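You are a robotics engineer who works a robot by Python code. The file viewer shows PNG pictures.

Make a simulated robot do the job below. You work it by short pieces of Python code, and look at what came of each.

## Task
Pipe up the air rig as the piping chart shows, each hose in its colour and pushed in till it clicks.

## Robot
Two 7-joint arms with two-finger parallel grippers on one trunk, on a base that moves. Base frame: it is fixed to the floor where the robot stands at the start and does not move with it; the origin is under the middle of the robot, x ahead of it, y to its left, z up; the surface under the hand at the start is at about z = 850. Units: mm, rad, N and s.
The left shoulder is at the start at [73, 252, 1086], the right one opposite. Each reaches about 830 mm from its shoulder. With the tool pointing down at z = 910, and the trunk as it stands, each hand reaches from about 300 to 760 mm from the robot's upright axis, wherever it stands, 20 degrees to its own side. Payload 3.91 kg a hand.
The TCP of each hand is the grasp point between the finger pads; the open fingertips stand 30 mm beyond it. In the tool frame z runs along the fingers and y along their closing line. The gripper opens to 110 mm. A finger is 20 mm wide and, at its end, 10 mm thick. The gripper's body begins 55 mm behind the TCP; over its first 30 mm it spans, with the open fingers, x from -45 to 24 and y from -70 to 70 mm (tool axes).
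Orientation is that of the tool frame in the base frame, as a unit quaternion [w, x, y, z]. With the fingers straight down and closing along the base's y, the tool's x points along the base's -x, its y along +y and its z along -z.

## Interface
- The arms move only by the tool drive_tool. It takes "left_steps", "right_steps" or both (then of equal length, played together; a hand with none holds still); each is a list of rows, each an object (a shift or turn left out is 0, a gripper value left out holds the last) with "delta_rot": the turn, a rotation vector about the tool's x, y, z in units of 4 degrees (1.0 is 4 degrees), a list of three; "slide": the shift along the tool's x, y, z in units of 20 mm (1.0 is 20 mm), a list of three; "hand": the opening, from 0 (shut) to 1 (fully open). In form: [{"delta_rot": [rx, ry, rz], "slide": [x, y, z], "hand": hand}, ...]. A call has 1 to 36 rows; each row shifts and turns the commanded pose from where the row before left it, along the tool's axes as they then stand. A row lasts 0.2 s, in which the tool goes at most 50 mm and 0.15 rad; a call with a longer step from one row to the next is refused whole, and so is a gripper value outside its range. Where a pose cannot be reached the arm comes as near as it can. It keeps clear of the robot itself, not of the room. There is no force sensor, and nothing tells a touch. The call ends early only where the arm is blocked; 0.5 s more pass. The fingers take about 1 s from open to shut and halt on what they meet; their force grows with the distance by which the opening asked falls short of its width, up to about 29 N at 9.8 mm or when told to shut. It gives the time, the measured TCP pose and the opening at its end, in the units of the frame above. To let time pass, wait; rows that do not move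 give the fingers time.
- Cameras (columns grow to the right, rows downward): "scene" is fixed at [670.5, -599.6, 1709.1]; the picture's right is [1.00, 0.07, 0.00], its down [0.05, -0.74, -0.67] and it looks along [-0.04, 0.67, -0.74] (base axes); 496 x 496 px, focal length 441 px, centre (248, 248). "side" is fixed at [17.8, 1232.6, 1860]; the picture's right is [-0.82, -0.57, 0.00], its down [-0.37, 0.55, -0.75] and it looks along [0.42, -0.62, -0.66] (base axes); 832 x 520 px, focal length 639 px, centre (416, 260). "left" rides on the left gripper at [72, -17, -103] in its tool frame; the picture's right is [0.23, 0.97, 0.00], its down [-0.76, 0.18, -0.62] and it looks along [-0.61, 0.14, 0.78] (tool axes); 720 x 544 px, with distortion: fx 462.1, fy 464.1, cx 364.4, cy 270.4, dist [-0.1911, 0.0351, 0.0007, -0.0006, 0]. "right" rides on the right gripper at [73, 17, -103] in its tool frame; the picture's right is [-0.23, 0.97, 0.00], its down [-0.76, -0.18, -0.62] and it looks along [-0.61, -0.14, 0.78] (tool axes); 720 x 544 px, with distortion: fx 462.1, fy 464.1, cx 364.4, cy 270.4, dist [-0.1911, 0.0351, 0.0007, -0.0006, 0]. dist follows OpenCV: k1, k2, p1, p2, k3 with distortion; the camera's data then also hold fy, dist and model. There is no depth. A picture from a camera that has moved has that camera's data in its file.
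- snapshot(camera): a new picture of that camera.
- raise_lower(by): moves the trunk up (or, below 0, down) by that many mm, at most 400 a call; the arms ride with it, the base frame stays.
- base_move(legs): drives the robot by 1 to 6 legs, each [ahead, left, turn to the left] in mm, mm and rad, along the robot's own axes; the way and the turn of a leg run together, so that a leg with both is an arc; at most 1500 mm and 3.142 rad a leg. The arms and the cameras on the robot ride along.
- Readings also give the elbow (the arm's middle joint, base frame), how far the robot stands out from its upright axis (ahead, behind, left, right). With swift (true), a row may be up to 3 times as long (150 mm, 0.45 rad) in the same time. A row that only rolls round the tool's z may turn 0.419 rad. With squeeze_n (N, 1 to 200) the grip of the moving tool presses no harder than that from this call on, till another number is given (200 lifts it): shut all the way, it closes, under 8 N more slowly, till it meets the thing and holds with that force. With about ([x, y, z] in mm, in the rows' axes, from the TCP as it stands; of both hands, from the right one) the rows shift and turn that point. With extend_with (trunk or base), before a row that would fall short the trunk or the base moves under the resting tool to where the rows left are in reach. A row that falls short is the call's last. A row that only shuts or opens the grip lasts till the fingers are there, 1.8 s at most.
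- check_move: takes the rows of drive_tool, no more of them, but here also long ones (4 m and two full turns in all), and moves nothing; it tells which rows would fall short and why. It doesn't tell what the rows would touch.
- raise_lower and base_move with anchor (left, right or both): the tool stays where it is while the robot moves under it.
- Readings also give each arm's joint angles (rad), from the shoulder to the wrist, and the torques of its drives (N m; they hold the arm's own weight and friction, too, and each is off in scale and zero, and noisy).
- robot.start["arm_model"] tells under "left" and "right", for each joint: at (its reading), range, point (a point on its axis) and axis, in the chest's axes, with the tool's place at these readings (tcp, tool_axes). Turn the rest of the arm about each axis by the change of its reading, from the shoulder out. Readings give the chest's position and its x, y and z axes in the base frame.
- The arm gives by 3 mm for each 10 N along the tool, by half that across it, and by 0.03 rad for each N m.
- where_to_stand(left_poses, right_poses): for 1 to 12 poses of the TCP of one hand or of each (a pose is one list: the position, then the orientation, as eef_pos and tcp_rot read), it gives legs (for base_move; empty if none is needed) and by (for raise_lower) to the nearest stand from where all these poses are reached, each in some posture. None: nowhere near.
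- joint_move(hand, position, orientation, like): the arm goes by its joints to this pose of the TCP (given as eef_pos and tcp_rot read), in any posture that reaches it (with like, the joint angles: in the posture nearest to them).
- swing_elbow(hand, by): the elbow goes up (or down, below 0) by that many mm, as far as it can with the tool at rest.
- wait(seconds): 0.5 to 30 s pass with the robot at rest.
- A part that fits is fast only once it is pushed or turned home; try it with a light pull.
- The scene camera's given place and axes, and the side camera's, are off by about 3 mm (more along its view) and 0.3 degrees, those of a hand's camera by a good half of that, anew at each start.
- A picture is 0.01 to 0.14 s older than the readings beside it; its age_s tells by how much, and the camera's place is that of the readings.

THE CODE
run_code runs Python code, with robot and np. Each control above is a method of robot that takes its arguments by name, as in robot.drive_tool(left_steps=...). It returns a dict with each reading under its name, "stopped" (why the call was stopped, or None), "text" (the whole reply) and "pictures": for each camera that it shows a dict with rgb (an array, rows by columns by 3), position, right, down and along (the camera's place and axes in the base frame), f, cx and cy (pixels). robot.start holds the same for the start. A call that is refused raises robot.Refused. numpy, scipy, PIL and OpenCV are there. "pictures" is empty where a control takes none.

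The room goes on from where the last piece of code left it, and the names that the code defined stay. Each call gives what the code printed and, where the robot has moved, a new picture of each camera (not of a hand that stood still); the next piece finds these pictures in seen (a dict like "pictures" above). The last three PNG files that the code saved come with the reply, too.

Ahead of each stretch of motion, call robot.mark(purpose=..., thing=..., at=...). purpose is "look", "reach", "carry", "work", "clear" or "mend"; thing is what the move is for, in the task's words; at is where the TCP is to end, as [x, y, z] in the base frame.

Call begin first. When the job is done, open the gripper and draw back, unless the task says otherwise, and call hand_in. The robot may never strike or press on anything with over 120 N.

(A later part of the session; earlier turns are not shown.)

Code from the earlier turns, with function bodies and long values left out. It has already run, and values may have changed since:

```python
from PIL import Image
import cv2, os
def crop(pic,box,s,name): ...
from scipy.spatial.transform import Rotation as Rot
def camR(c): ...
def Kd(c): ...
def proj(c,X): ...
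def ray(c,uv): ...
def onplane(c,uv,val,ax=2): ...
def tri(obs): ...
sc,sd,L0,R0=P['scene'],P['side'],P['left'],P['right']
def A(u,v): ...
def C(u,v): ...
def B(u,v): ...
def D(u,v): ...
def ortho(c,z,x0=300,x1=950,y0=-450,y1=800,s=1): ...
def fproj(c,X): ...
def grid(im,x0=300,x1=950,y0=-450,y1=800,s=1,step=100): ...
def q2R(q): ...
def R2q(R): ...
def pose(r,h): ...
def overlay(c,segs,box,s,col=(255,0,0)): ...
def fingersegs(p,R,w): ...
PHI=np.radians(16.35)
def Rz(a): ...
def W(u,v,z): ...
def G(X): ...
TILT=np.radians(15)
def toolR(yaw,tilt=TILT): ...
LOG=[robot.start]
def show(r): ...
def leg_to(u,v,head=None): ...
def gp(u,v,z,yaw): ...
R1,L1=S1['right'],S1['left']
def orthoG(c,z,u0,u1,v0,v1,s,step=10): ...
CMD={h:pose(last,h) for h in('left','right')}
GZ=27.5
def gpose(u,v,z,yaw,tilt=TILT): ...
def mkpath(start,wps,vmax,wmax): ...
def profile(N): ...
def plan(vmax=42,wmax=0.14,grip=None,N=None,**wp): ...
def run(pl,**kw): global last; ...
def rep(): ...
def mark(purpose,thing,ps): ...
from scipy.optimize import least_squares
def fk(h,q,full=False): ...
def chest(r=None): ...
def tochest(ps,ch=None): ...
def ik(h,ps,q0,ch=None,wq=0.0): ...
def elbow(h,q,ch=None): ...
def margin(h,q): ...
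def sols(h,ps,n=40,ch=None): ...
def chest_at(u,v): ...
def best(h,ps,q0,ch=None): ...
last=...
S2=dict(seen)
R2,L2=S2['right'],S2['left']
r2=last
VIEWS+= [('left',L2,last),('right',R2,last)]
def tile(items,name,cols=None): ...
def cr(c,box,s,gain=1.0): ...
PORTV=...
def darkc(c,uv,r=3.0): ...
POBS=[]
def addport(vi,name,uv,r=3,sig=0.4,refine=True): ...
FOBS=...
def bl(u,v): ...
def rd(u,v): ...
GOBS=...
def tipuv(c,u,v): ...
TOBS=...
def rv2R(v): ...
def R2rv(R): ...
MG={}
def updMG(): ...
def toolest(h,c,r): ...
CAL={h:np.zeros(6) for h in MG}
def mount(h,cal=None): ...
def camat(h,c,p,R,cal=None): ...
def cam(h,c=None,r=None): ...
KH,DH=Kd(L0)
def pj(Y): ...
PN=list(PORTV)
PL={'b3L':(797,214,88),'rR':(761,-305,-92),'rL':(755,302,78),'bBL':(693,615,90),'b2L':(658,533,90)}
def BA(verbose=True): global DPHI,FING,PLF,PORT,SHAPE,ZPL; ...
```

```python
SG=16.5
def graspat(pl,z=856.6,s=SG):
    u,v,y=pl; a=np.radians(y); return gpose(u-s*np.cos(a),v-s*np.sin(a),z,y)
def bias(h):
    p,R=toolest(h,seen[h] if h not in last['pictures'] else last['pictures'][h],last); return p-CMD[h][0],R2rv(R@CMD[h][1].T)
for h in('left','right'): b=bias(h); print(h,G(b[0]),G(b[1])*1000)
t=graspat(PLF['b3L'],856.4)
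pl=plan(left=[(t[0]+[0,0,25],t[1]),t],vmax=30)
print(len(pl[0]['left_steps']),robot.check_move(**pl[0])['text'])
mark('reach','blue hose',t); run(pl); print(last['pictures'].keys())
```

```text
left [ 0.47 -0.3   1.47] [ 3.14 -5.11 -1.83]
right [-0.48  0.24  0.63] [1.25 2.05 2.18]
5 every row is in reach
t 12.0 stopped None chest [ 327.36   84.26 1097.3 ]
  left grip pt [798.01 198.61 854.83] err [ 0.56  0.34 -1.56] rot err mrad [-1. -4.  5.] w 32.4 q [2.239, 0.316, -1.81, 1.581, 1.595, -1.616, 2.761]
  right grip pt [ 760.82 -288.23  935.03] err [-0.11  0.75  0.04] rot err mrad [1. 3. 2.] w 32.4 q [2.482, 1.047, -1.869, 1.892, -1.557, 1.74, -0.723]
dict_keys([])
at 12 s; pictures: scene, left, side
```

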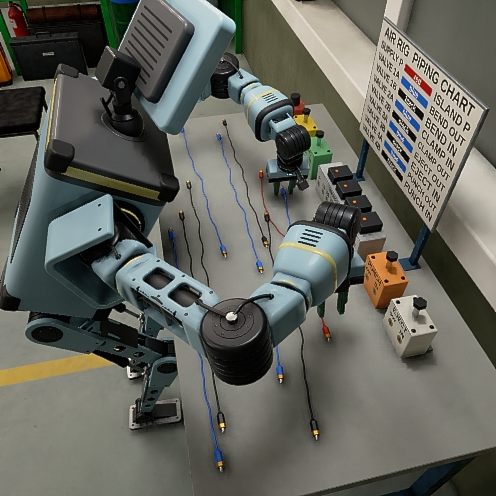

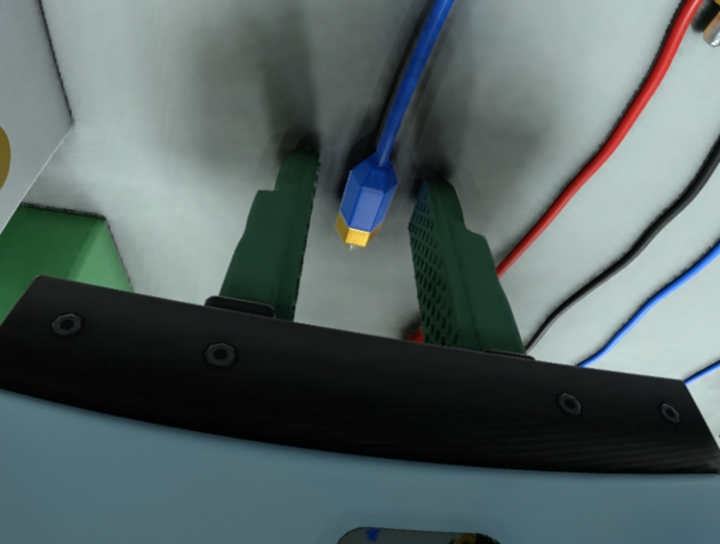

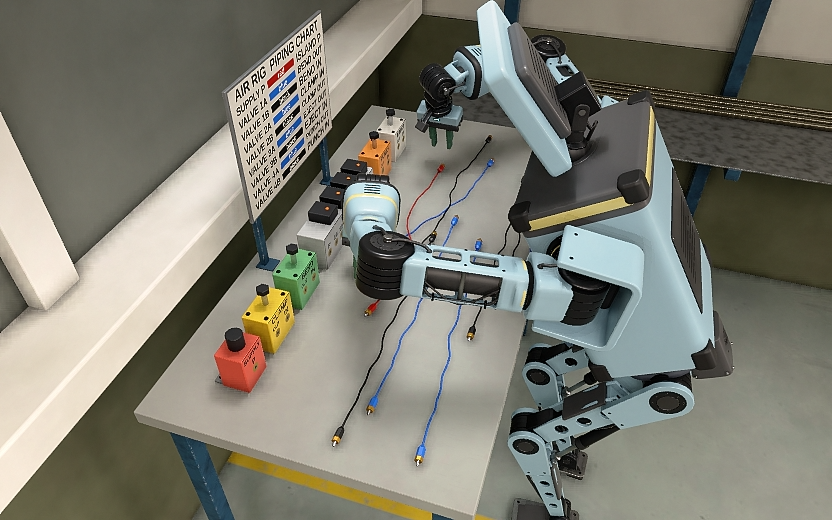

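```python
from scipy.ndimage import map_coordinates
from scipy.optimize import minimize
ST=[(0,7.5),(-8,7.5),(-26,7.5),(-32,4.0)]; NIP=10.0
def plugR(yaw,pitch=0,roll=0): return Rot.from_euler('ZYX',[yaw,-pitch,roll],degrees=True).as_matrix()
def plugedges(camloc,ST_=None,n=1.0):
    ST_=ST_ or ST; an=np.radians(np.arange(6)*60); V=np.array([[[s,r*np.cos(a),r*np.sin(a)] for a in an] for s,r in ST_])
    vis=np.zeros((3,6),bool)
    for i in range(3):
        for k in range(6):
            a,b,c=V[i,k],V[i,(k+1)%6],V[i+1,k]; nn=np.cross(b-a,c-a); nn*=np.sign(nn[1:]@(a+b)[1:]); vis[i,k]=nn@(camloc-a)>0
    E=[]
    for i in range(3):
        for k in range(6):
            if vis[i,k] or vis[i,k-1]: E.append((V[i,k],V[i+1,k],1.0 if vis[i,k]!=vis[i,k-1] else .7))
    for k in range(6):
        k2=(k+1)%6
        if vis[0,k] or camloc[0]>0: E.append((V[0,k],V[0,k2],1.5))
        if vis[0,k]: E.append((V[1,k],V[1,k2],1.5))
        if vis[1,k] or vis[2,k]: E.append((V[2,k],V[2,k2],.7))
        if vis[2,k] or camloc[0]<ST_[3][0]: E.append((V[3,k],V[3,k2],.3))
    return E
def greenmask(rgb):
    f=cv2.GaussianBlur(rgb.astype(np.float32),(0,0),1.0); r,g,b=f[...,0],f[...,1],f[...,2]
    return ((g>1.3*r+2)&(g>1.12*b)&(g<130))
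def fitplug(c,make,x0,step,prior=None,sig=(2.0,1.2,0.7),starts=6,mask=None):
    o,R=make(x0); uv0=fproj(c,o-14*R[:,0])[0]; x1,y1=max(0,int(uv0[0])-90),max(0,int(uv0[1])-90)
    sub=c['rgb'][y1:y1+180,x1:x1+180]; I=np.sqrt(sub.astype(np.float32)+4)
    gm=greenmask(sub) if mask is None else mask[y1:y1+180,x1:x1+180]
    ok=cv2.GaussianBlur((~cv2.dilate(gm.astype(np.uint8),np.ones((3,3))).astype(bool)).astype(np.float32),(0,0),1)
    Rc=camR(c); x=np.array(x0,float); step=np.array(step,float); rg=np.random.default_rng(1)
    for lv,s in enumerate(sig):
        Bl=cv2.GaussianBlur(I,(0,0),s); Gd=np.concatenate([cv2.Sobel(Bl,cv2.CV_32F,1,0)/8,cv2.Sobel(Bl,cv2.CV_32F,0,1)/8,ok[...,None]],2); Gd[...,:6]*=np.hypot(s,1)
        o,R=make(x); E=plugedges(R.T@(c['position']-o)); A_=[];D_=[];Wt=[]
        for a,b,w in E:
            L=np.linalg.norm(np.diff(fproj(c,o+np.array([a,b])@R.T),axis=0)); n=max(2,int(L/1.5))
            for t in (np.arange(n)+.5)/n: A_.append(a+(b-a)*t); D_.append((b-a)/np.linalg.norm(b-a)); Wt.append(w*L/n)
        A_,D_,Wt=map(np.array,(A_,D_,Wt))
        def sc(y):
            xx=x+y*step; o,R=make(xx); Y=(o+A_@R.T-c['position'])@Rc.T; u=pj(Y); d=pj(Y+D_@R.T@Rc.T*.1)-u; d/=np.linalg.norm(d,axis=1)[:,None]
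            u=np.clip(u-[x1+.5,y1+.5],0,[Gd.shape[1]-1.001,Gd.shape[0]-1.001]); i=u.astype(int); fx=(u-i)[:,:1]; fy=(u-i)[:,1:]
            g=(Gd[i[:,1],i[:,0]]*(1-fx)+Gd[i[:,1],i[:,0]+1]*fx)*(1-fy)+(Gd[i[:,1]+1,i[:,0]]*(1-fx)+Gd[i[:,1]+1,i[:,0]+1]*fx)*fy
            gn=g[:,:3]*(-d[:,1:])+g[:,3:6]*d[:,:1]; m=np.sqrt((gn**2).sum(1)+3*((gn-gn.mean(1,keepdims=True))**2).sum(1))
            v=-(Wt*g[:,6]*np.log1p(m*2)).sum()/Wt.sum()
            return v+(0 if prior is None else 0.01*np.sum(((xx-x0)/prior)**2))
        bs=None
        for k in range(starts if lv==0 else 2):
            y0=np.zeros(len(x)) if k==0 else rg.normal(size=len(x))*(1.5 if lv==0 else .3)
            r=minimize(sc,y0,method='Nelder-Mead',options=dict(initial_simplex=np.vstack([y0,y0+np.eye(len(x))*s/2]),xatol=.02,fatol=1e-4,maxfev=700))
            if bs is None or r.fun<bs.fun: bs=r
        x=x+bs.x*step
    return x,-bs.fun
def plugsegs(c,o,R):
    S=[(o+R@a,o+R@b) for a,b,w in plugedges(R.T@(c['position']-o))]
    t=o+NIP*R[:,0]; S+=[(t-R[:,1]*1,t+R[:,1]*1),(t-R[:,0]*1,t+R[:,0]*1)]
    return S
def ov(c,segs,ctr,half=45,s=7,gain=None,col=(0,255,0),plain=False):
    uv=fproj(c,ctr)[0]; box=np.array([int(uv[0])-half,int(uv[1])-half,int(uv[0])+half,int(uv[1])+half])
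    sub=np.array(Image.fromarray(c['rgb']).crop(tuple(box))).astype(np.float32); g=gain or min(2.5,235/np.percentile(sub,98))
    im=np.array(Image.fromarray((255*np.clip(sub*g/255,0,1)**0.8).astype(np.uint8)).resize((2*half*s,2*half*s),Image.BICUBIC))
    for a,b in segs:
        u=(fproj(c,np.linspace(a,b,4))-box[:2])*s-.5; cv2.polylines(im,[np.round(u*16).astype(np.int32)],False,col,1,cv2.LINE_AA,4)
    return im
def ontable(z=856.6):
    return lambda x:(W(x[0],x[1],z),plugR(x[2]+np.degrees(PHI)))
def freeplug(x): return W(*x[:3]),plugR(x[3]+np.degrees(PHI),x[4],x[5])
VIEWS.append(('left',seen['left'],last)); c=cam('left'); print(G(toolest('left',seen['left'],last)[0]-CMD['left'][0]))
import time; t0=time.time()
x,s=fitplug(c,ontable(),PLF['b3L'],[1,1,2]); print(x,s,time.time()-t0)
x6,s=fitplug(c,freeplug,[x[0],x[1],856.6,x[2],0,0],[.5,.5,.5,1,1,3],prior=np.array([3,3,3,5,3,10])); print(x6,s,time.time()-t0)
c2=cam('left',L2,r2); x2,s=fitplug(c2,ontable(),PLF['b3L'],[1,1,2]); print(x2,s)
c3=cam('right',R2,r2); x3,s=fitplug(c3,ontable(),PLF['rR'],[1,1,2]); print(x3,s)
def pv(c,oR,**k): return ov(c,plugsegs(c,*oR),oR[0]-12*oR[1][:,0],**k)
tile([pv(c,ontable()(x),half=55,s=6),ov(c,[],ontable()(x)[0]-12*ontable()(x)[1][:,0],half=55,s=6),pv(c2,ontable()(x2),half=55,s=6),pv(c3,ontable()(x3),half=55,s=6)],'a.png',2)
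```

```text
[ 0.43 -0.12 -0.71]
[798.02 214.61  87.4 ] 1.5482712164197343 0.33901309967041016
[798.23 214.89 856.5   87.23   0.65   3.9 ] 1.591608161379937 1.495903491973877
[798.46 215.62  87.28] 1.619927493929469
[ 760.84 -305.64  -92.68] 1.3694655181960511
at 12 s; pictures: a.png
```

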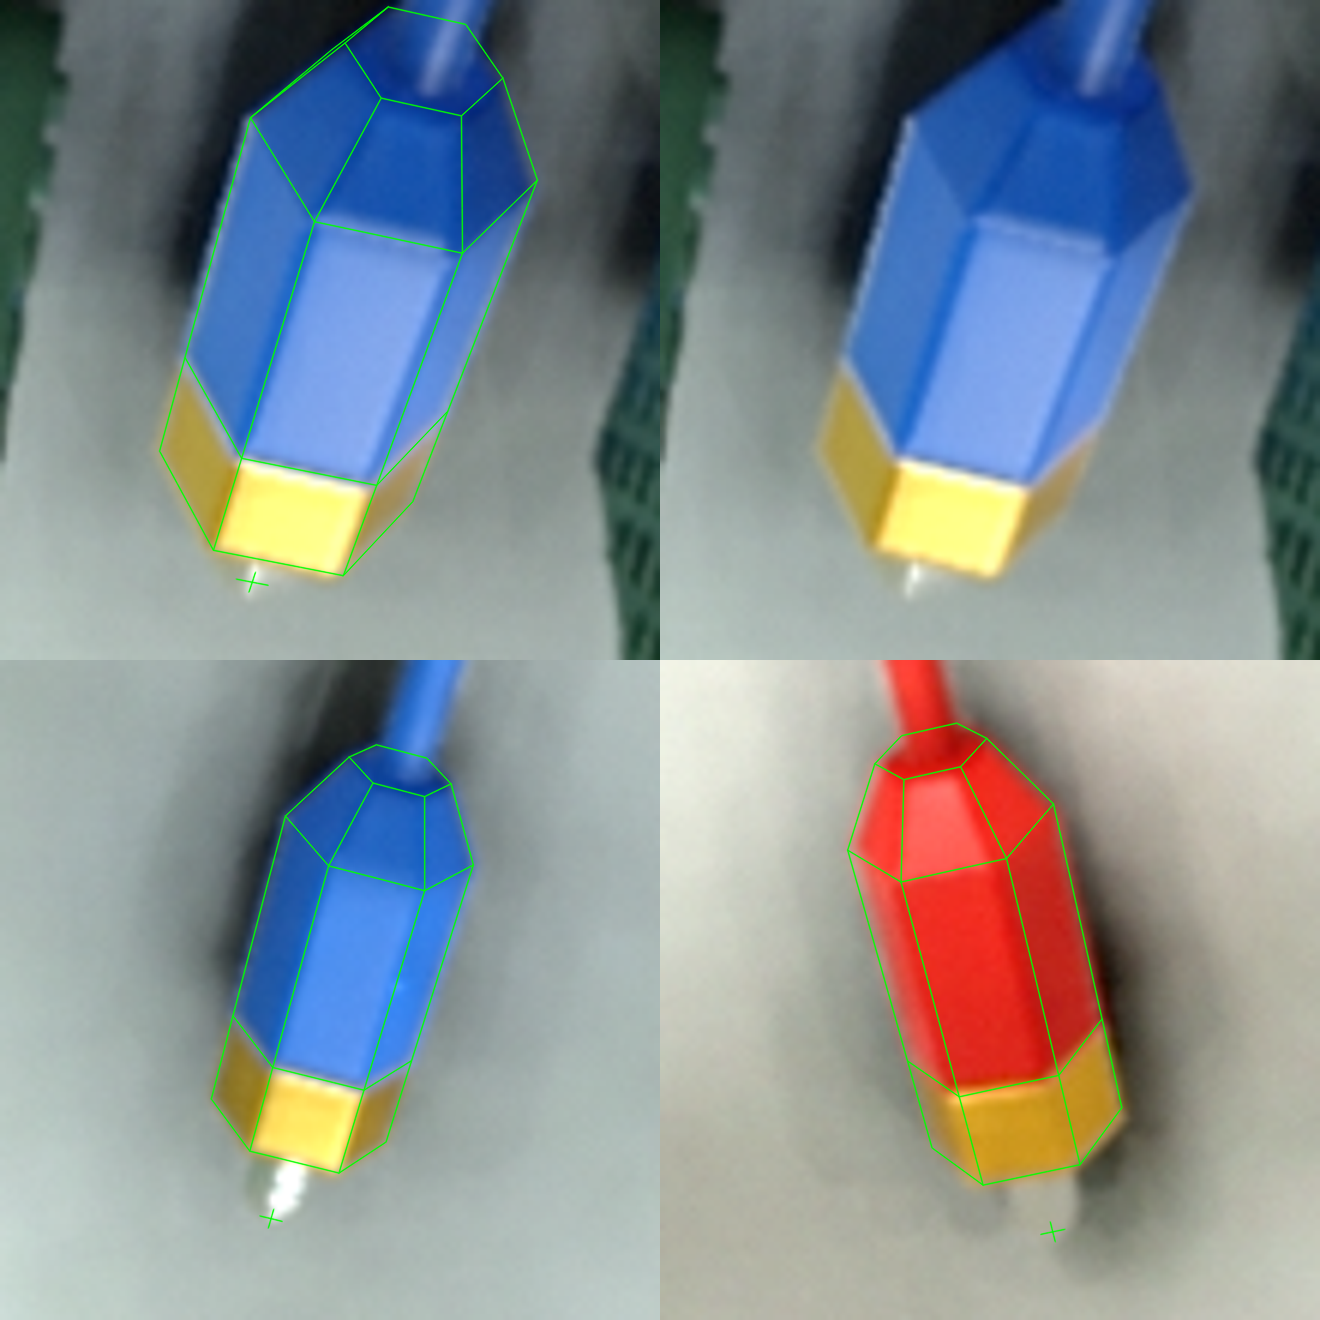

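```python
def grip(**g):
    out={h+'_steps':[{'hand':float(w/110)}] for h,w in g.items()}
    return run((out,{},g))
def toolpose(h): return toolest(h,seen[h],last)
c=cam('left'); p,R=toolpose('left'); o,Rp=ontable()(x)
PRE={'left':(R.T@(o-p),R.T@Rp)}; print(PRE)
mark('reach','blue hose',CMD['left']); grip(left=0)
```

```text
{'left': (array([-16.09,   0.58,  30.88]), array([[-0.97, -0.  , -0.26],
       [ 0.  ,  1.  , -0.  ],
       [ 0.26, -0.  , -0.97]]))}
t 12.5 stopped None chest [ 327.45   84.23 1097.3 ]
  left grip pt [796.96 197.44 855.85] err [-0.54 -0.9  -0.56] rot err mrad [ 2. -4. -3.] w 13.5 q [2.239, 0.318, -1.808, 1.585, 1.593, -1.616, 2.754]
  right grip pt [ 760.95 -288.16  935.23] err [0.02 0.82 0.24] rot err mrad [1. 3. 2.] w 32.4 q [2.484, 1.045, -1.869, 1.894, -1.557, 1.74, -0.723]
at 13 s; pictures: scene, left, side
```

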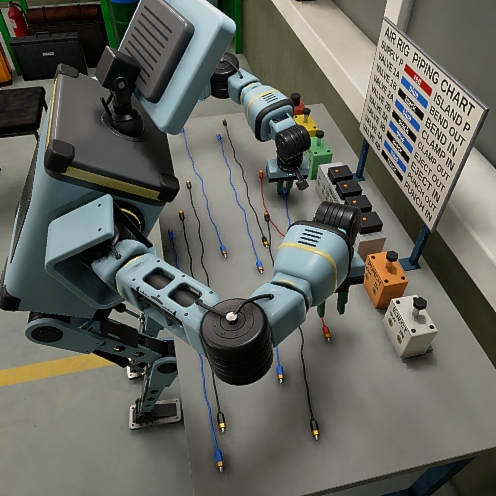

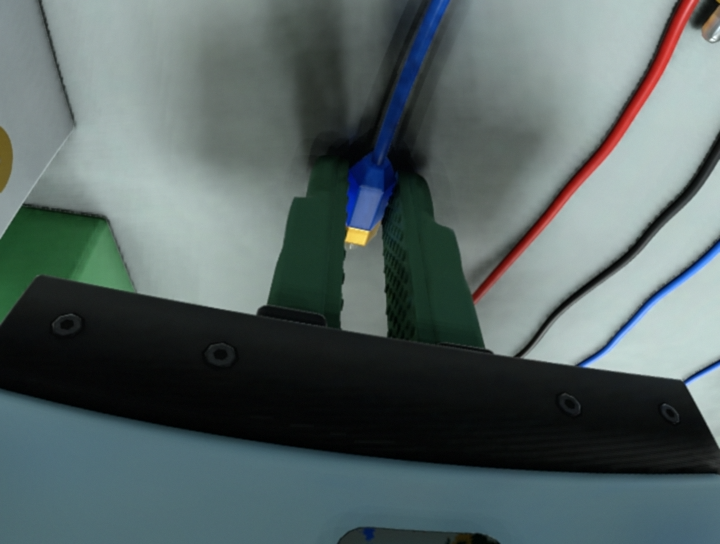

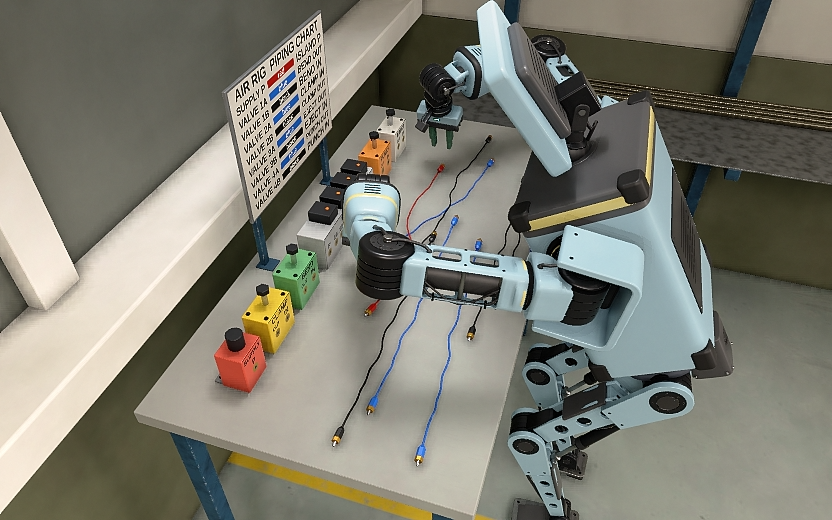

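```python
R_PT=toolR(0).T   # plug-level frame (x along plug, z up) in tool axes
def handplug(x): return np.array([0,0,GZ])+R_PT@np.array(x[:3]),R_PT@plugR(*x[3:])
def toolcam(h,c=None): return camat(h,c or seen[h],np.zeros(3),np.eye(3))
def fithand(h,x0,prior=(1.0,.7,.8,1.5,3,12),c=None):
    tc=toolcam(h,c); x,s=fitplug(tc,handplug,x0,[.4,.4,.4,1,1,3],prior=np.array(prior),sig=(1.3,0.8),starts=4); return x,s,tc
o,Rp=PRE['left']; x0=np.r_[R_PT.T@(o-[0,0,GZ]),0,0,0]; x0[1]=0; print(x0)
xh,s,tc=fithand('left',x0); print(xh,s)
tile([pv(tc,handplug(xh),half=55,s=6),ov(tc,[],handplug(xh)[0]-12*handplug(xh)[1][:,0],half=55,s=6)],'a.png')
HX={'left':xh}
def tippose(h,port,gap,dv=0,dz=0,yaw=0,tilt=TILT):
    R=toolR(PHI+DPHI+np.radians(yaw),tilt); o,Rp=handplug(HX[h]); tip=o+NIP*Rp[:,0]
    return W(*(PORT[port]+[-gap,dv,dz]))-R@tip,R
t=tippose('left','3A',10)
pl=plan(left=[gpose(799,190,885,82),gpose(812,95,905,35),tippose('left','3A',28,6,3,3),t],vmax=38)
print(len(pl[0]['left_steps']),robot.check_move(**pl[0])['text'])
mark('carry','blue hose',t); run(pl)
```

```text
[16.41  0.    0.9   0.    0.    0.  ]
[16.45  0.35  0.67  0.63  0.78 -1.31] 1.3145304291750075
14 every row is in reach
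t 15.9 stopped None chest [ 327.6    84.39 1098.2 ]
  left grip pt [860.15   5.44 888.06] err [ 0.41 -0.78 -0.76] rot err mrad [-4. -3.  6.] w 13.5 q [2.218, -0.079, -1.709, 1.169, 1.484, -1.393, 1.262]
  right grip pt [ 760.95 -288.16  935.23] err [0.02 0.82 0.24] rot err mrad [1. 3. 2.] w 32.4 q [2.48, 1.045, -1.871, 1.892, -1.557, 1.738, -0.723]
at 16 s; pictures: scene, left, side, a.png
```

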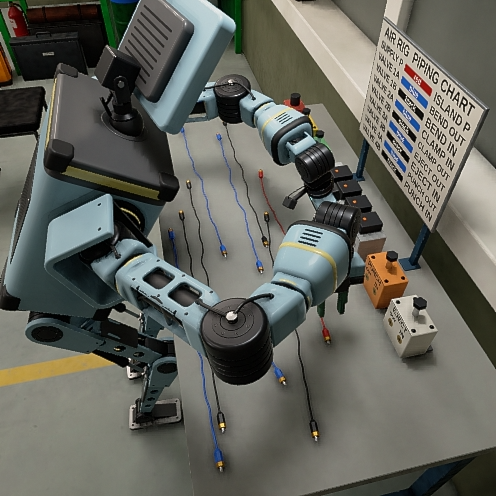

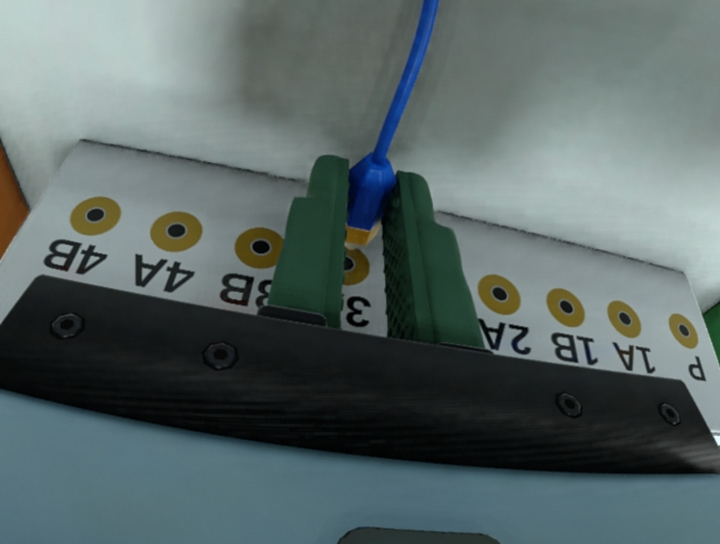

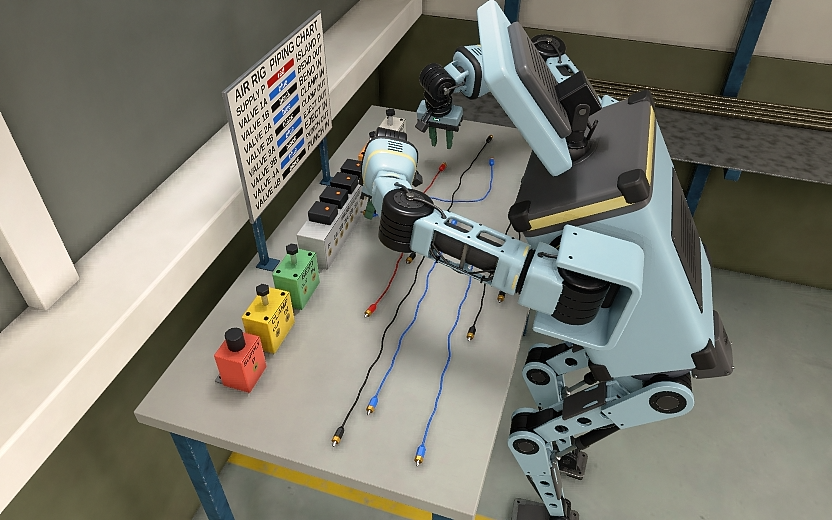

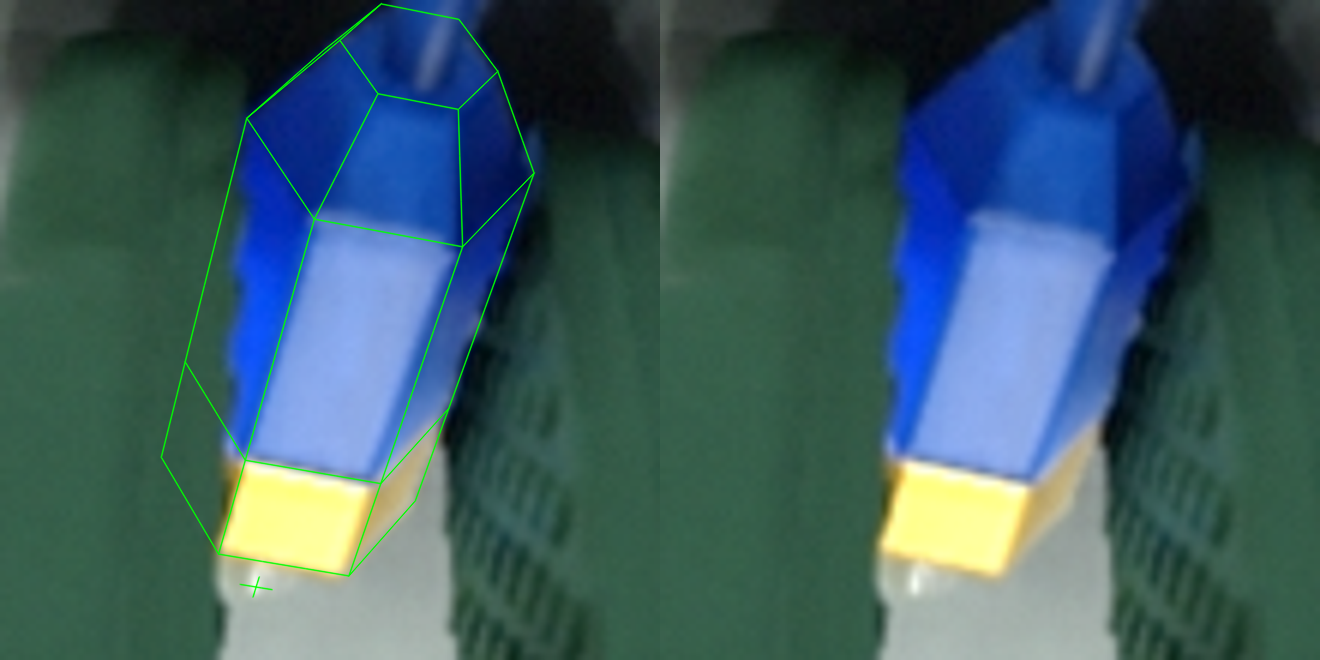

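```python
RING=[3.0,9.5]
def samp(Gd,u):
    u=np.clip(u,0,[Gd.shape[1]-1.001,Gd.shape[0]-1.001]); i=u.astype(int); fx=(u-i)[:,:1]; fy=(u-i)[:,1:]
    return (Gd[i[:,1],i[:,0]]*(1-fx)+Gd[i[:,1],i[:,0]+1]*fx)*(1-fy)+(Gd[i[:,1]+1,i[:,0]]*(1-fx)+Gd[i[:,1]+1,i[:,0]+1]*fx)*fy
def ringfit(c,name,free=False,rng_=3.0,bad=None):
    an=np.linspace(0,2*np.pi,72,endpoint=False); circ=np.stack([0*an,np.cos(an),np.sin(an)],1); Z=Rz(PHI); Rc=camR(c); P0=PORT[name]
    I=np.sqrt(c['rgb'].astype(np.float32)+4); gm=greenmask(c['rgb'])&(not name.startswith('BE'))
    if name.startswith('BE'): gm=greenmask(c['rgb'])&(c['rgb'][...,1]<85)
    if bad is not None: gm=gm|bad
    ok=cv2.GaussianBlur((~cv2.dilate(gm.astype(np.uint8),np.ones((5,5))).astype(bool)).astype(np.float32),(0,0),1)
    Bl=cv2.GaussianBlur(I,(0,0),0.9); Gd=np.concatenate([cv2.Sobel(Bl,cv2.CV_32F,1,0)/8,cv2.Sobel(Bl,cv2.CV_32F,0,1)/8,ok[...,None]],2)
    def sc(x,vis=False):
        rr=x[2:4] if free else RING; tot=0; vs=[]
        for k,r in enumerate(rr):
            X=P0+[0,x[0],x[1]]+r*circ; u=pj((X@Z.T-c['position'])@Rc.T); d=np.roll(u,-1,0)-np.roll(u,1,0); n=np.stack([d[:,1],-d[:,0]],1); n/=np.linalg.norm(n,axis=1)[:,None]; n*=np.sign(((u-u.mean(0))*n).sum())
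            g=samp(Gd,u-.5); gn=g[:,:3]*n[:,:1]+g[:,3:6]*n[:,1:]; w=g[:,6]*(u[:,0]>1)*(u[:,0]<719)*(u[:,1]>1); vs.append(w.mean())
            m=np.clip(gn.sum(1)/1.7,0,None) if k==0 else np.sqrt(3*((gn-gn.mean(1,keepdims=True))**2).sum(1)+.3*(gn**2).sum(1))
            tot+=(w*np.log1p(m)).mean()
        return vs if vis else -tot
    gs=[np.array([a,b]+(RING if free else [])) for a in np.arange(-rng_,rng_+.01,.5) for b in np.arange(-rng_,rng_+.01,.5)]
    x0=min(gs,key=sc); r=minimize(sc,x0,method='Nelder-Mead',options=dict(initial_simplex=np.vstack([x0,x0+np.eye(len(x0))*.3]),xatol=.01,fatol=1e-5))
    return r.x,-r.fun,sc(r.x,True),fproj(c,Z@(P0+[0,r.x[0],r.x[1]]))[0]
def ringsegs(X):
    an=np.linspace(0,2*np.pi,25); S=[]
    for r in RING:
        pts=[W(*(X+[0,r*np.cos(a),r*np.sin(a)])) for a in an]; S+=list(zip(pts[:-1],pts[1:]))
    return S
VIEWS.append(('left',seen['left'],last)); c=cam('left')
for n in['4B','4A','3B','3A','2A','1B','1A','P']: print(n,ringfit(c,n,True))
xh,s,tc=fithand('left',HX['left']); print(xh,s)
tile([pv(tc,handplug(xh),half=55,s=6),ov(c,ringsegs(PORT['3A']),W(*PORT['3A']),half=55,s=6),ov(c,ringsegs(PORT['4A']),W(*PORT['4A']),half=55,s=6),ov(c,[],W(*PORT['2A']),half=55,s=6)],'a.png',2)
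```

```text
4B (array([-0.1 , -0.96,  2.97,  9.44]), np.float64(2.227413107509149), [np.float64(1.0), np.float64(1.0)], array([ 95.47, 215.16]))
4A (array([ 0.04, -0.93,  2.97,  9.42]), np.float64(2.265906007672552), [np.float64(1.0), np.float64(1.0)], array([176.5 , 230.77]))
3B (array([ 0.15, -0.85,  2.92,  9.34]), np.float64(2.2433577939391145), [np.float64(1.0), np.float64(0.7596266706093834)], array([260.81, 247.23]))
3A (array([ 2.58, -0.16,  0.84,  7.66]), np.float64(1.2012322765750825), [np.float64(0.9492430571242091), np.float64(0.5610000690535806)], array([350.63, 266.13]))
2A (array([ 0.6 , -0.71,  2.86,  9.45]), np.float64(2.3429768134746674), [np.float64(1.0), np.float64(1.0)], array([499.66, 294.02]))
1B (array([ 0.68, -0.7 ,  2.84,  9.37]), np.float64(2.320867814633236), [np.float64(1.0), np.float64(1.0)], array([566.24, 307.09]))
1A (array([ 0.82, -0.59,  2.85,  9.32]), np.float64(2.1397615126429734), [np.float64(1.0), np.float64(1.0)], array([624.8 , 318.82]))
P (array([ 1.11, -0.57,  2.78,  9.36]), np.float64(2.045003400184969), [np.float64(1.0), np.float64(1.0)], array([683.88, 330.52]))
[16.61  0.38  0.12  0.84 -1.12  0.07] 1.1657159301266924
at 16 s; pictures: a.png
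```

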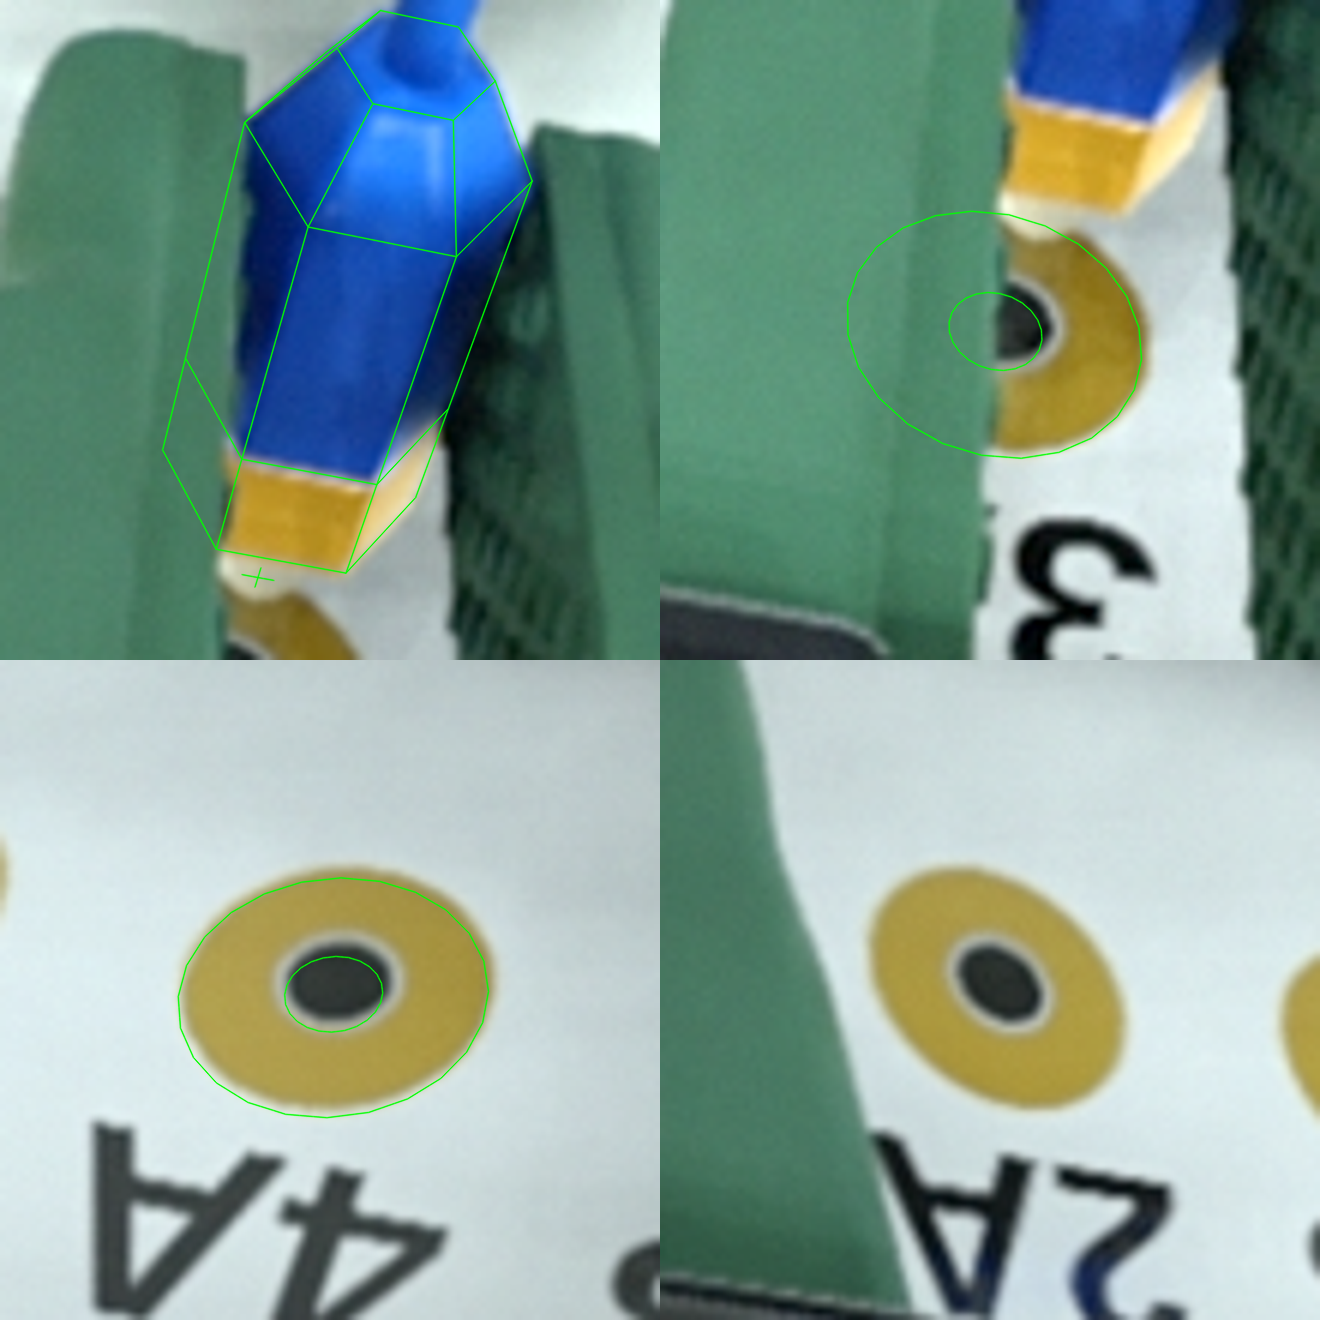

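```python
RING=[2.9,9.4]
def addrings(h,names,bad=None):
    vi=len(VIEWS)-1
    while VIEWS[vi][0]!=h: vi-=1
    c=cam(*VIEWS[vi]); out=[]
    for n in names:
        x,s,vs,uv=ringfit(c,n,rng_=2.5,bad=bad); q=s/(sum(vs)/2+1e-6)
        good=q>1.6 and vs[0]>.45 and np.abs(x).max()<3
        print(' ring',n,x,round(q,2),np.round(vs,2),'' if good else 'SKIP')
        if good: out.append((vi,n,uv,0.3 if min(vs)>.7 else 0.6))
    return out
def locate(h,obs):
    vi=obs[0][0]; p0,R0_=toolest(*VIEWS[vi]); t,Rm=mount(h)
    def f(x):
        R=rv2R(x[3:]/1000)@R0_; p=p0+x[:3]
        return np.r_[np.ravel([(pj((W(*PORT[n])-p-R@t)@(R@Rm))-uv)/s for _,n,uv,s in obs]),x[:3]/.5,x[3:]/1.5]
    r=least_squares(f,np.zeros(6)); print(' locate',G(r.x[:3]),r.x[3:],'res',np.sqrt(np.mean(r.fun[:-6]**2)).round(2))
    return p0+r.x[:3],rv2R(r.x[3:]/1000)@R0_
def tipoff(h,port,ps):
    o,Rp=handplug(HX[h]); d=G(ps[1]@Rp[:,0]); off=G(ps[0]+ps[1]@(o+NIP*Rp[:,0]))-PORT[port]
    print(h,port,'tip offset (u,v,z)',off,'yaw',np.degrees(np.arctan2(d[1],d[0])-DPHI).round(1),'pitch',np.degrees(np.arcsin(d[2])).round(1)); return off
obs=addrings('left',['4B','4A','3B','3A','2A','1B','1A','P']); POBS+=obs
GOBS=[]; 
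def plugobs(vi,name,x):
    c=cam(*VIEWS[vi]); o,R=ontable()(x)
    return [(vi,name,st,an,fproj(c,o+R@[ST[st][0],7.5*np.cos(np.radians(an)),7.5*np.sin(np.radians(an))])[0]) for st in(0,1,2) for an in(0,60,120,180) if (st+an//60)%2==0]
GOBS=plugobs(4,'b3L',x2)+plugobs(5,'rR',x3)+plugobs(6,'b3L',x)
updMG(); BA()
xh,s,tc=fithand('left',x0); print(xh,s); HX['left']=xh
ps=locate('left',obs); off=tipoff('left','3A',ps)
```

```text
ring 4B [-0.11 -0.96] 2.22 [1. 1.] 
 ring 4A [ 0.03 -0.92] 2.25 [1. 1.] 
 ring 3B [ 0.19 -0.85] 2.55 [1.   0.76] 
 ring 3A [ 0.61 -0.89] 2.07 [0.4 0.5] SKIP
 ring 2A [ 0.61 -0.69] 2.34 [1. 1.] 
 ring 1B [ 0.69 -0.7 ] 2.32 [1. 1.] 
 ring 1A [ 0.81 -0.57] 2.14 [1. 1.] 
 ring P [ 1.14 -0.55] 2.04 [1. 1.] 
cal L [-1.2  -1.06  0.84 -0.66 -1.76 -5.31] [0.31 0.24 0.48 1.22 1.63 1.21]
cal R [-0.9   0.08  0.47 -2.88 -0.12 -0.8 ] [0.31 0.26 0.49 1.39 1.66 1.32]
plane [896.03  -0.1  889.13] [0.42 1.04 0.66]
{'SUP': 529.5, 'CLout': 436.5, 'CLin': 392.4, 'BEout': 306.7, 'BEin': 262.7, 'P': 173.0, '1A': 134.9, '1B': 102.9, '2A': 70.8, '2B': 38.8, '3A': 6.7, '3B': -25.3, '4A': -57.3, '4B': -89.4, 'PUout': -183.5, 'PUin': -227.5, 'EJout': -314.3, 'EJin': -358.4}
shape [  7.48   7.97  25.91  10.12 856.75] [0.08 0.18 0.2  0.43 0.72] fing [ 0.93  9.54 29.94] [0.11 0.07 0.38]
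{'b3L': array([798.2 , 214.73,  87.35]), 'rR': array([ 760.75, -305.43,  -92.67]), 'rL': array([755.23, 301.58,  78.  ]), 'bBL': array([695.73, 615.17,  90.  ]), 'b2L': array([660.81, 534.22,  90.  ])}
rms [0.15, 0.73, 0.06, 0.36] dv rms [0.18 0.24 0.16 0.44 0.3  0.33]
[16.44  0.19  0.26  0.5  -1.29  0.09] 1.1569171270629697
 locate [ 0.28 -0.14  0.15] [-0.71 -0.34  0.18] res 0.14
left 3A tip offset (u,v,z) [-9.4 -0.  -1.1] yaw 0.9 pitch -1.1
at 16 s; pictures: none, as the robot has not moved
```

```python
def shift(h,du=0,dv=0,dz=0): return CMD[h][0]+W(du,dv,dz),CMD[h][1]
pl=plan(left=[shift('left',5,0,1.0),shift('left',16,0,1.0)],vmax=4)
mark('work','blue hose',pl[1]['left']); run(pl)
def after(h,port,names,name='a.png'):
    VIEWS.append((h,seen[h],last))
    obs=addrings(h,names); ps=locate(h,obs) if obs else toolpose(h)
    print(' tool - cmd',G(ps[0]-CMD[h][0]),G(R2rv(ps[1]@CMD[h][1].T))*1000)
    xh,s,tc=fithand(h,HX[h]); print(' in hand',xh,'was',HX[h],round(s,2)); HX[h]=xh
    off=tipoff(h,port,ps); c=camat(h,seen[h],*ps)
    o,Rp=handplug(xh); oR=(ps[0]+ps[1]@o,ps[1]@Rp)
    return off,ps,obs,[ov(c,plugsegs(c,*oR)+ringsegs(PORT[port]),oR[0]-6*oR[1][:,0],half=60,s=5),ov(c,[],oR[0]-6*oR[1][:,0],half=60,s=5)]
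```

```text
t 17.3 stopped None chest [ 327.12   84.53 1098.3 ]
  left grip pt [871.58   6.76 888.7 ] err [-3.93  0.6  -1.06] rot err mrad [-4.  5. -3.] w 13.5 q [2.208, -0.099, -1.7, 1.091, 1.489, -1.393, 1.194]
  right grip pt [ 759.46 -288.25  934.83] err [-1.47  0.74 -0.16] rot err mrad [1. 3. 2.] w 32.4 q [2.48, 1.045, -1.871, 1.892, -1.559, 1.738, -0.723]
at 17 s; pictures: scene, left, side
```

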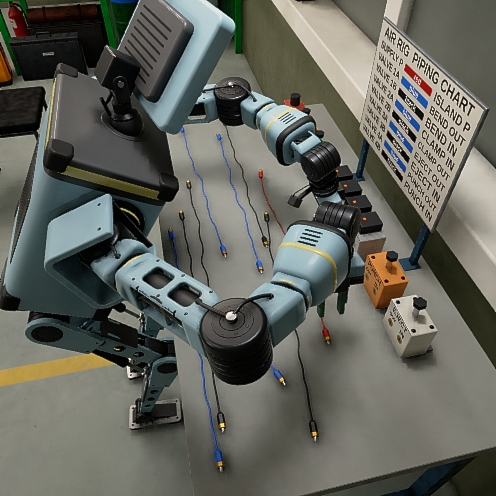

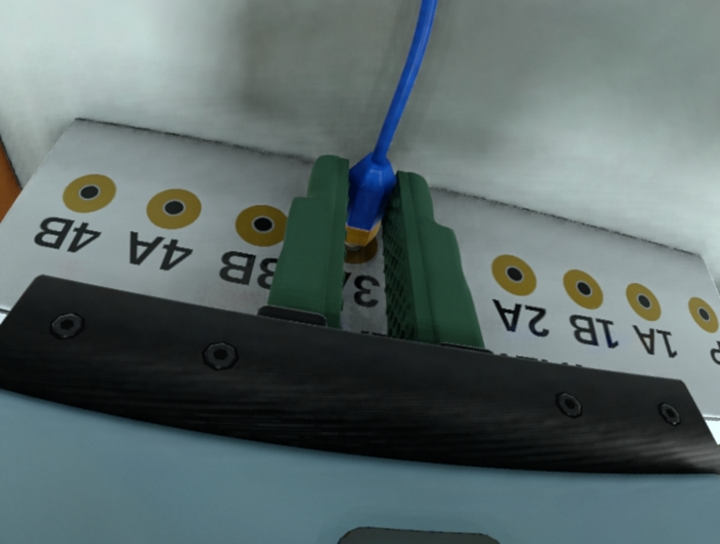

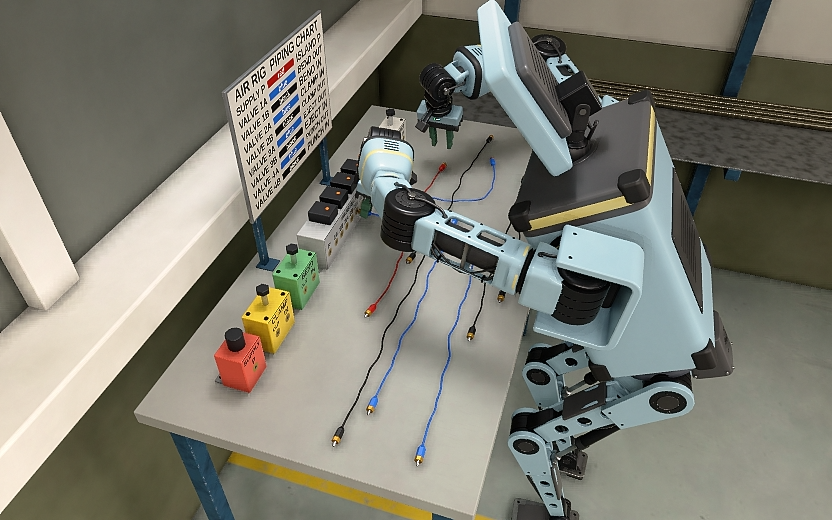

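```python
off,ps,obs,ims=after('left','3A',['4B','4A','3B','2A','1B','1A','P']); tile(ims,'a.png')
print([LOG[-2]['left_joint torques'],LOG[-1]['left_joint torques']])
```

```text
ring 4B [-0.28 -1.  ] 2.23 [1. 1.] 
 ring 4A [-0.08 -0.98] 2.23 [1. 1.] 
 ring 3B [ 0.07 -0.98] 2.49 [1.  0.8] 
 ring 2A [ 0.81 -0.87] 2.35 [1. 1.] 
 ring 1B [ 1.04 -0.83] 2.34 [1. 1.] 
 ring 1A [ 1.31 -0.73] 2.12 [1. 1.] 
 ring P [ 1.55 -0.71] 2.01 [1. 1.] 
 locate [ 0.85 -0.19  0.16] [-1.12 -0.59 -0.28] res 0.22
 tool - cmd [-2.9   0.45 -0.94] [-5.57  5.17 -3.22]
 in hand [16.79  0.47 -0.05  1.13 -1.27  0.12] was [16.44  0.19  0.26  0.5  -1.29  0.09] 1.19
left 3A tip offset (u,v,z) [ 3.37  0.41 -0.72] yaw 0.9 pitch -1.6
[[19.6, 2.13, 7.69, -1.54, -0.19, 0.02, 0.05], [20.12, 2.15, 8.24, -4.22, -1.4, 0.66, -0.11]]
at 17 s; pictures: a.png
```

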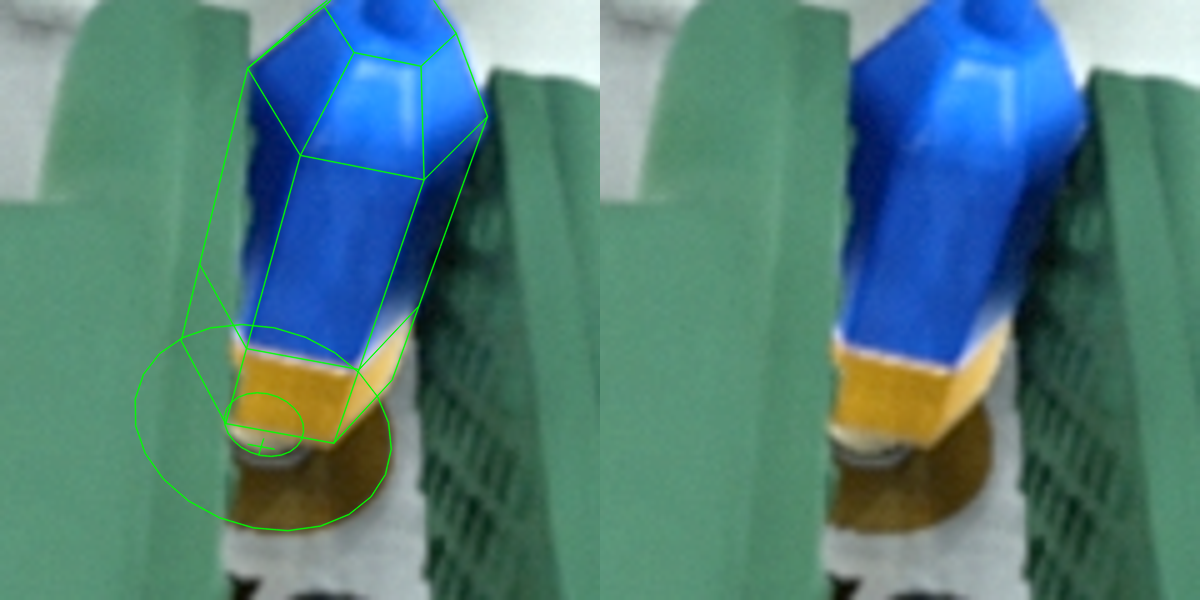

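```python
pl=plan(left=[shift('left',7,-0.2,0.5)],vmax=2)
mark('work','blue hose',pl[1]['left']); run(pl)
```

```text
t 18.5 stopped None chest [ 326.28   85.2  1098.3 ]
  left grip pt [878.23   6.92 889.14] err [-4.04  0.86 -1.06] rot err mrad [-1. 15. -0.] w 13.5 q [2.203, -0.117, -1.695, 1.038, 1.496, -1.4, 1.159]
  right grip pt [ 759.42 -288.03  935.03] err [-1.51  0.96  0.04] rot err mrad [1. 3. 2.] w 32.4 q [2.48, 1.045, -1.871, 1.892, -1.559, 1.738, -0.723]
at 19 s; pictures: scene, left, side
```

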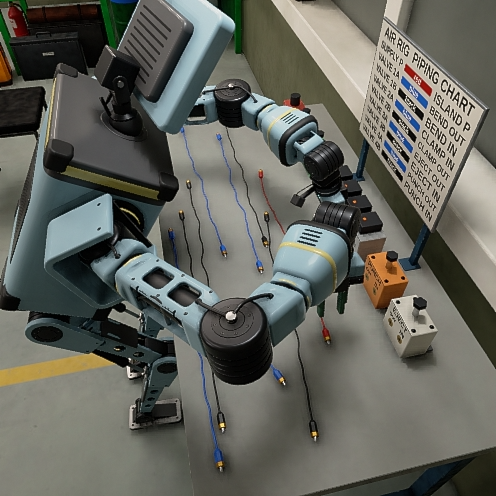

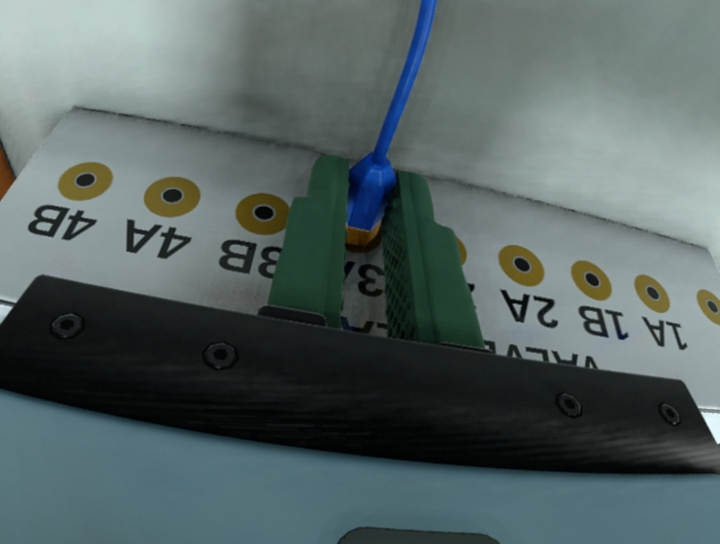

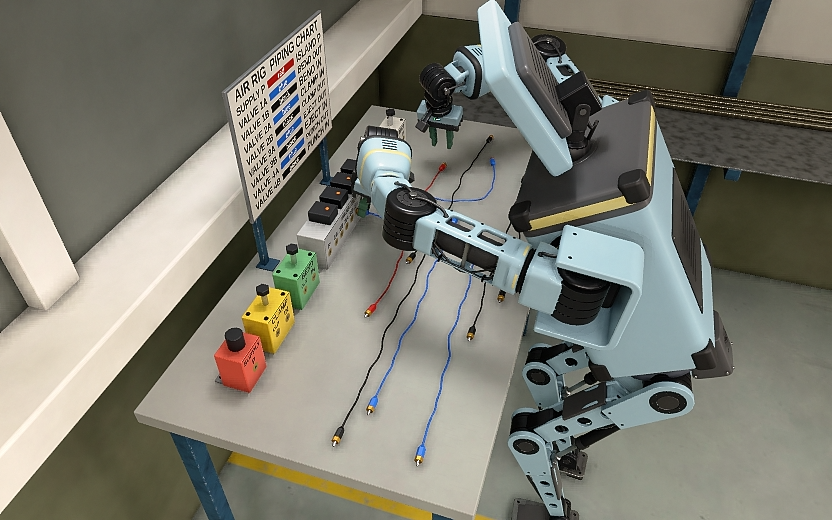

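```python
off,ps,obs,ims=after('left','3A',['4B','4A','3B','2A','1B','1A']); tile(ims,'a.png')
print([LOG[-2]['left_joint torques'],LOG[-1]['left_joint torques']])
```

```text
ring 4B [ 0.36 -0.07] 2.2 [1. 1.] 
 ring 4A [ 0.33 -0.03] 2.21 [1. 1.] 
 ring 3B [ 0.37 -0.04] 2.46 [1.   0.81] 
 ring 2A [0.57 0.04] 2.34 [1. 1.] 
 ring 1B [0.66 0.05] 2.29 [1. 1.] 
 ring 1A [0.85 0.09] 2.05 [1. 1.] 
 locate [ 0.21 -0.37 -0.19] [-1.06 -0.32 -0.58] res 0.24
 tool - cmd [-3.5   0.46 -1.19] [-2.14 14.3  -1.1 ]
 in hand [17.06  0.57 -0.09  1.28 -0.69  0.51] was [16.79  0.47 -0.05  1.13 -1.27  0.12] 1.18
left 3A tip offset (u,v,z) [ 9.8   0.52 -0.72] yaw 1.2 pitch -1.5
[[20.12, 2.15, 8.24, -4.22, -1.4, 0.66, -0.11], [21.9, 3.86, 8.22, -4.79, -2.54, 1.61, -0.14]]
at 19 s; pictures: a.png
```

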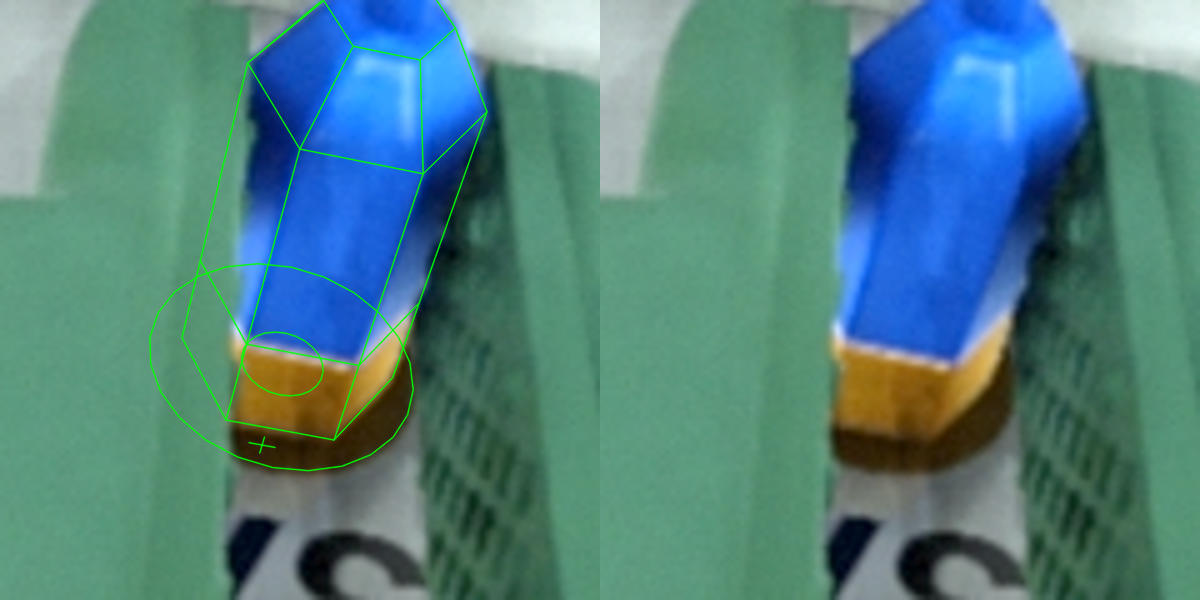

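```python
pl=plan(left=[shift('left',-7.5,0,0)],vmax=4)
mark('work','blue hose',pl[1]['left']); run(pl)
```

```text
t 19.4 stopped None chest [ 327.32   85.2  1098.  ]
  left grip pt [878.43   6.92 888.86] err [ 3.2   1.04 -1.46] rot err mrad [-7. -3. -3.] w 13.5 q [2.204, -0.103, -1.695, 1.073, 1.478, -1.391, 1.183]
  right grip pt [ 759.89 -288.58  936.13] err [-1.04  0.4   1.14] rot err mrad [1. 3. 2.] w 32.4 q [2.48, 1.045, -1.871, 1.892, -1.557, 1.738, -0.723]
at 19 s; pictures: scene, side
```

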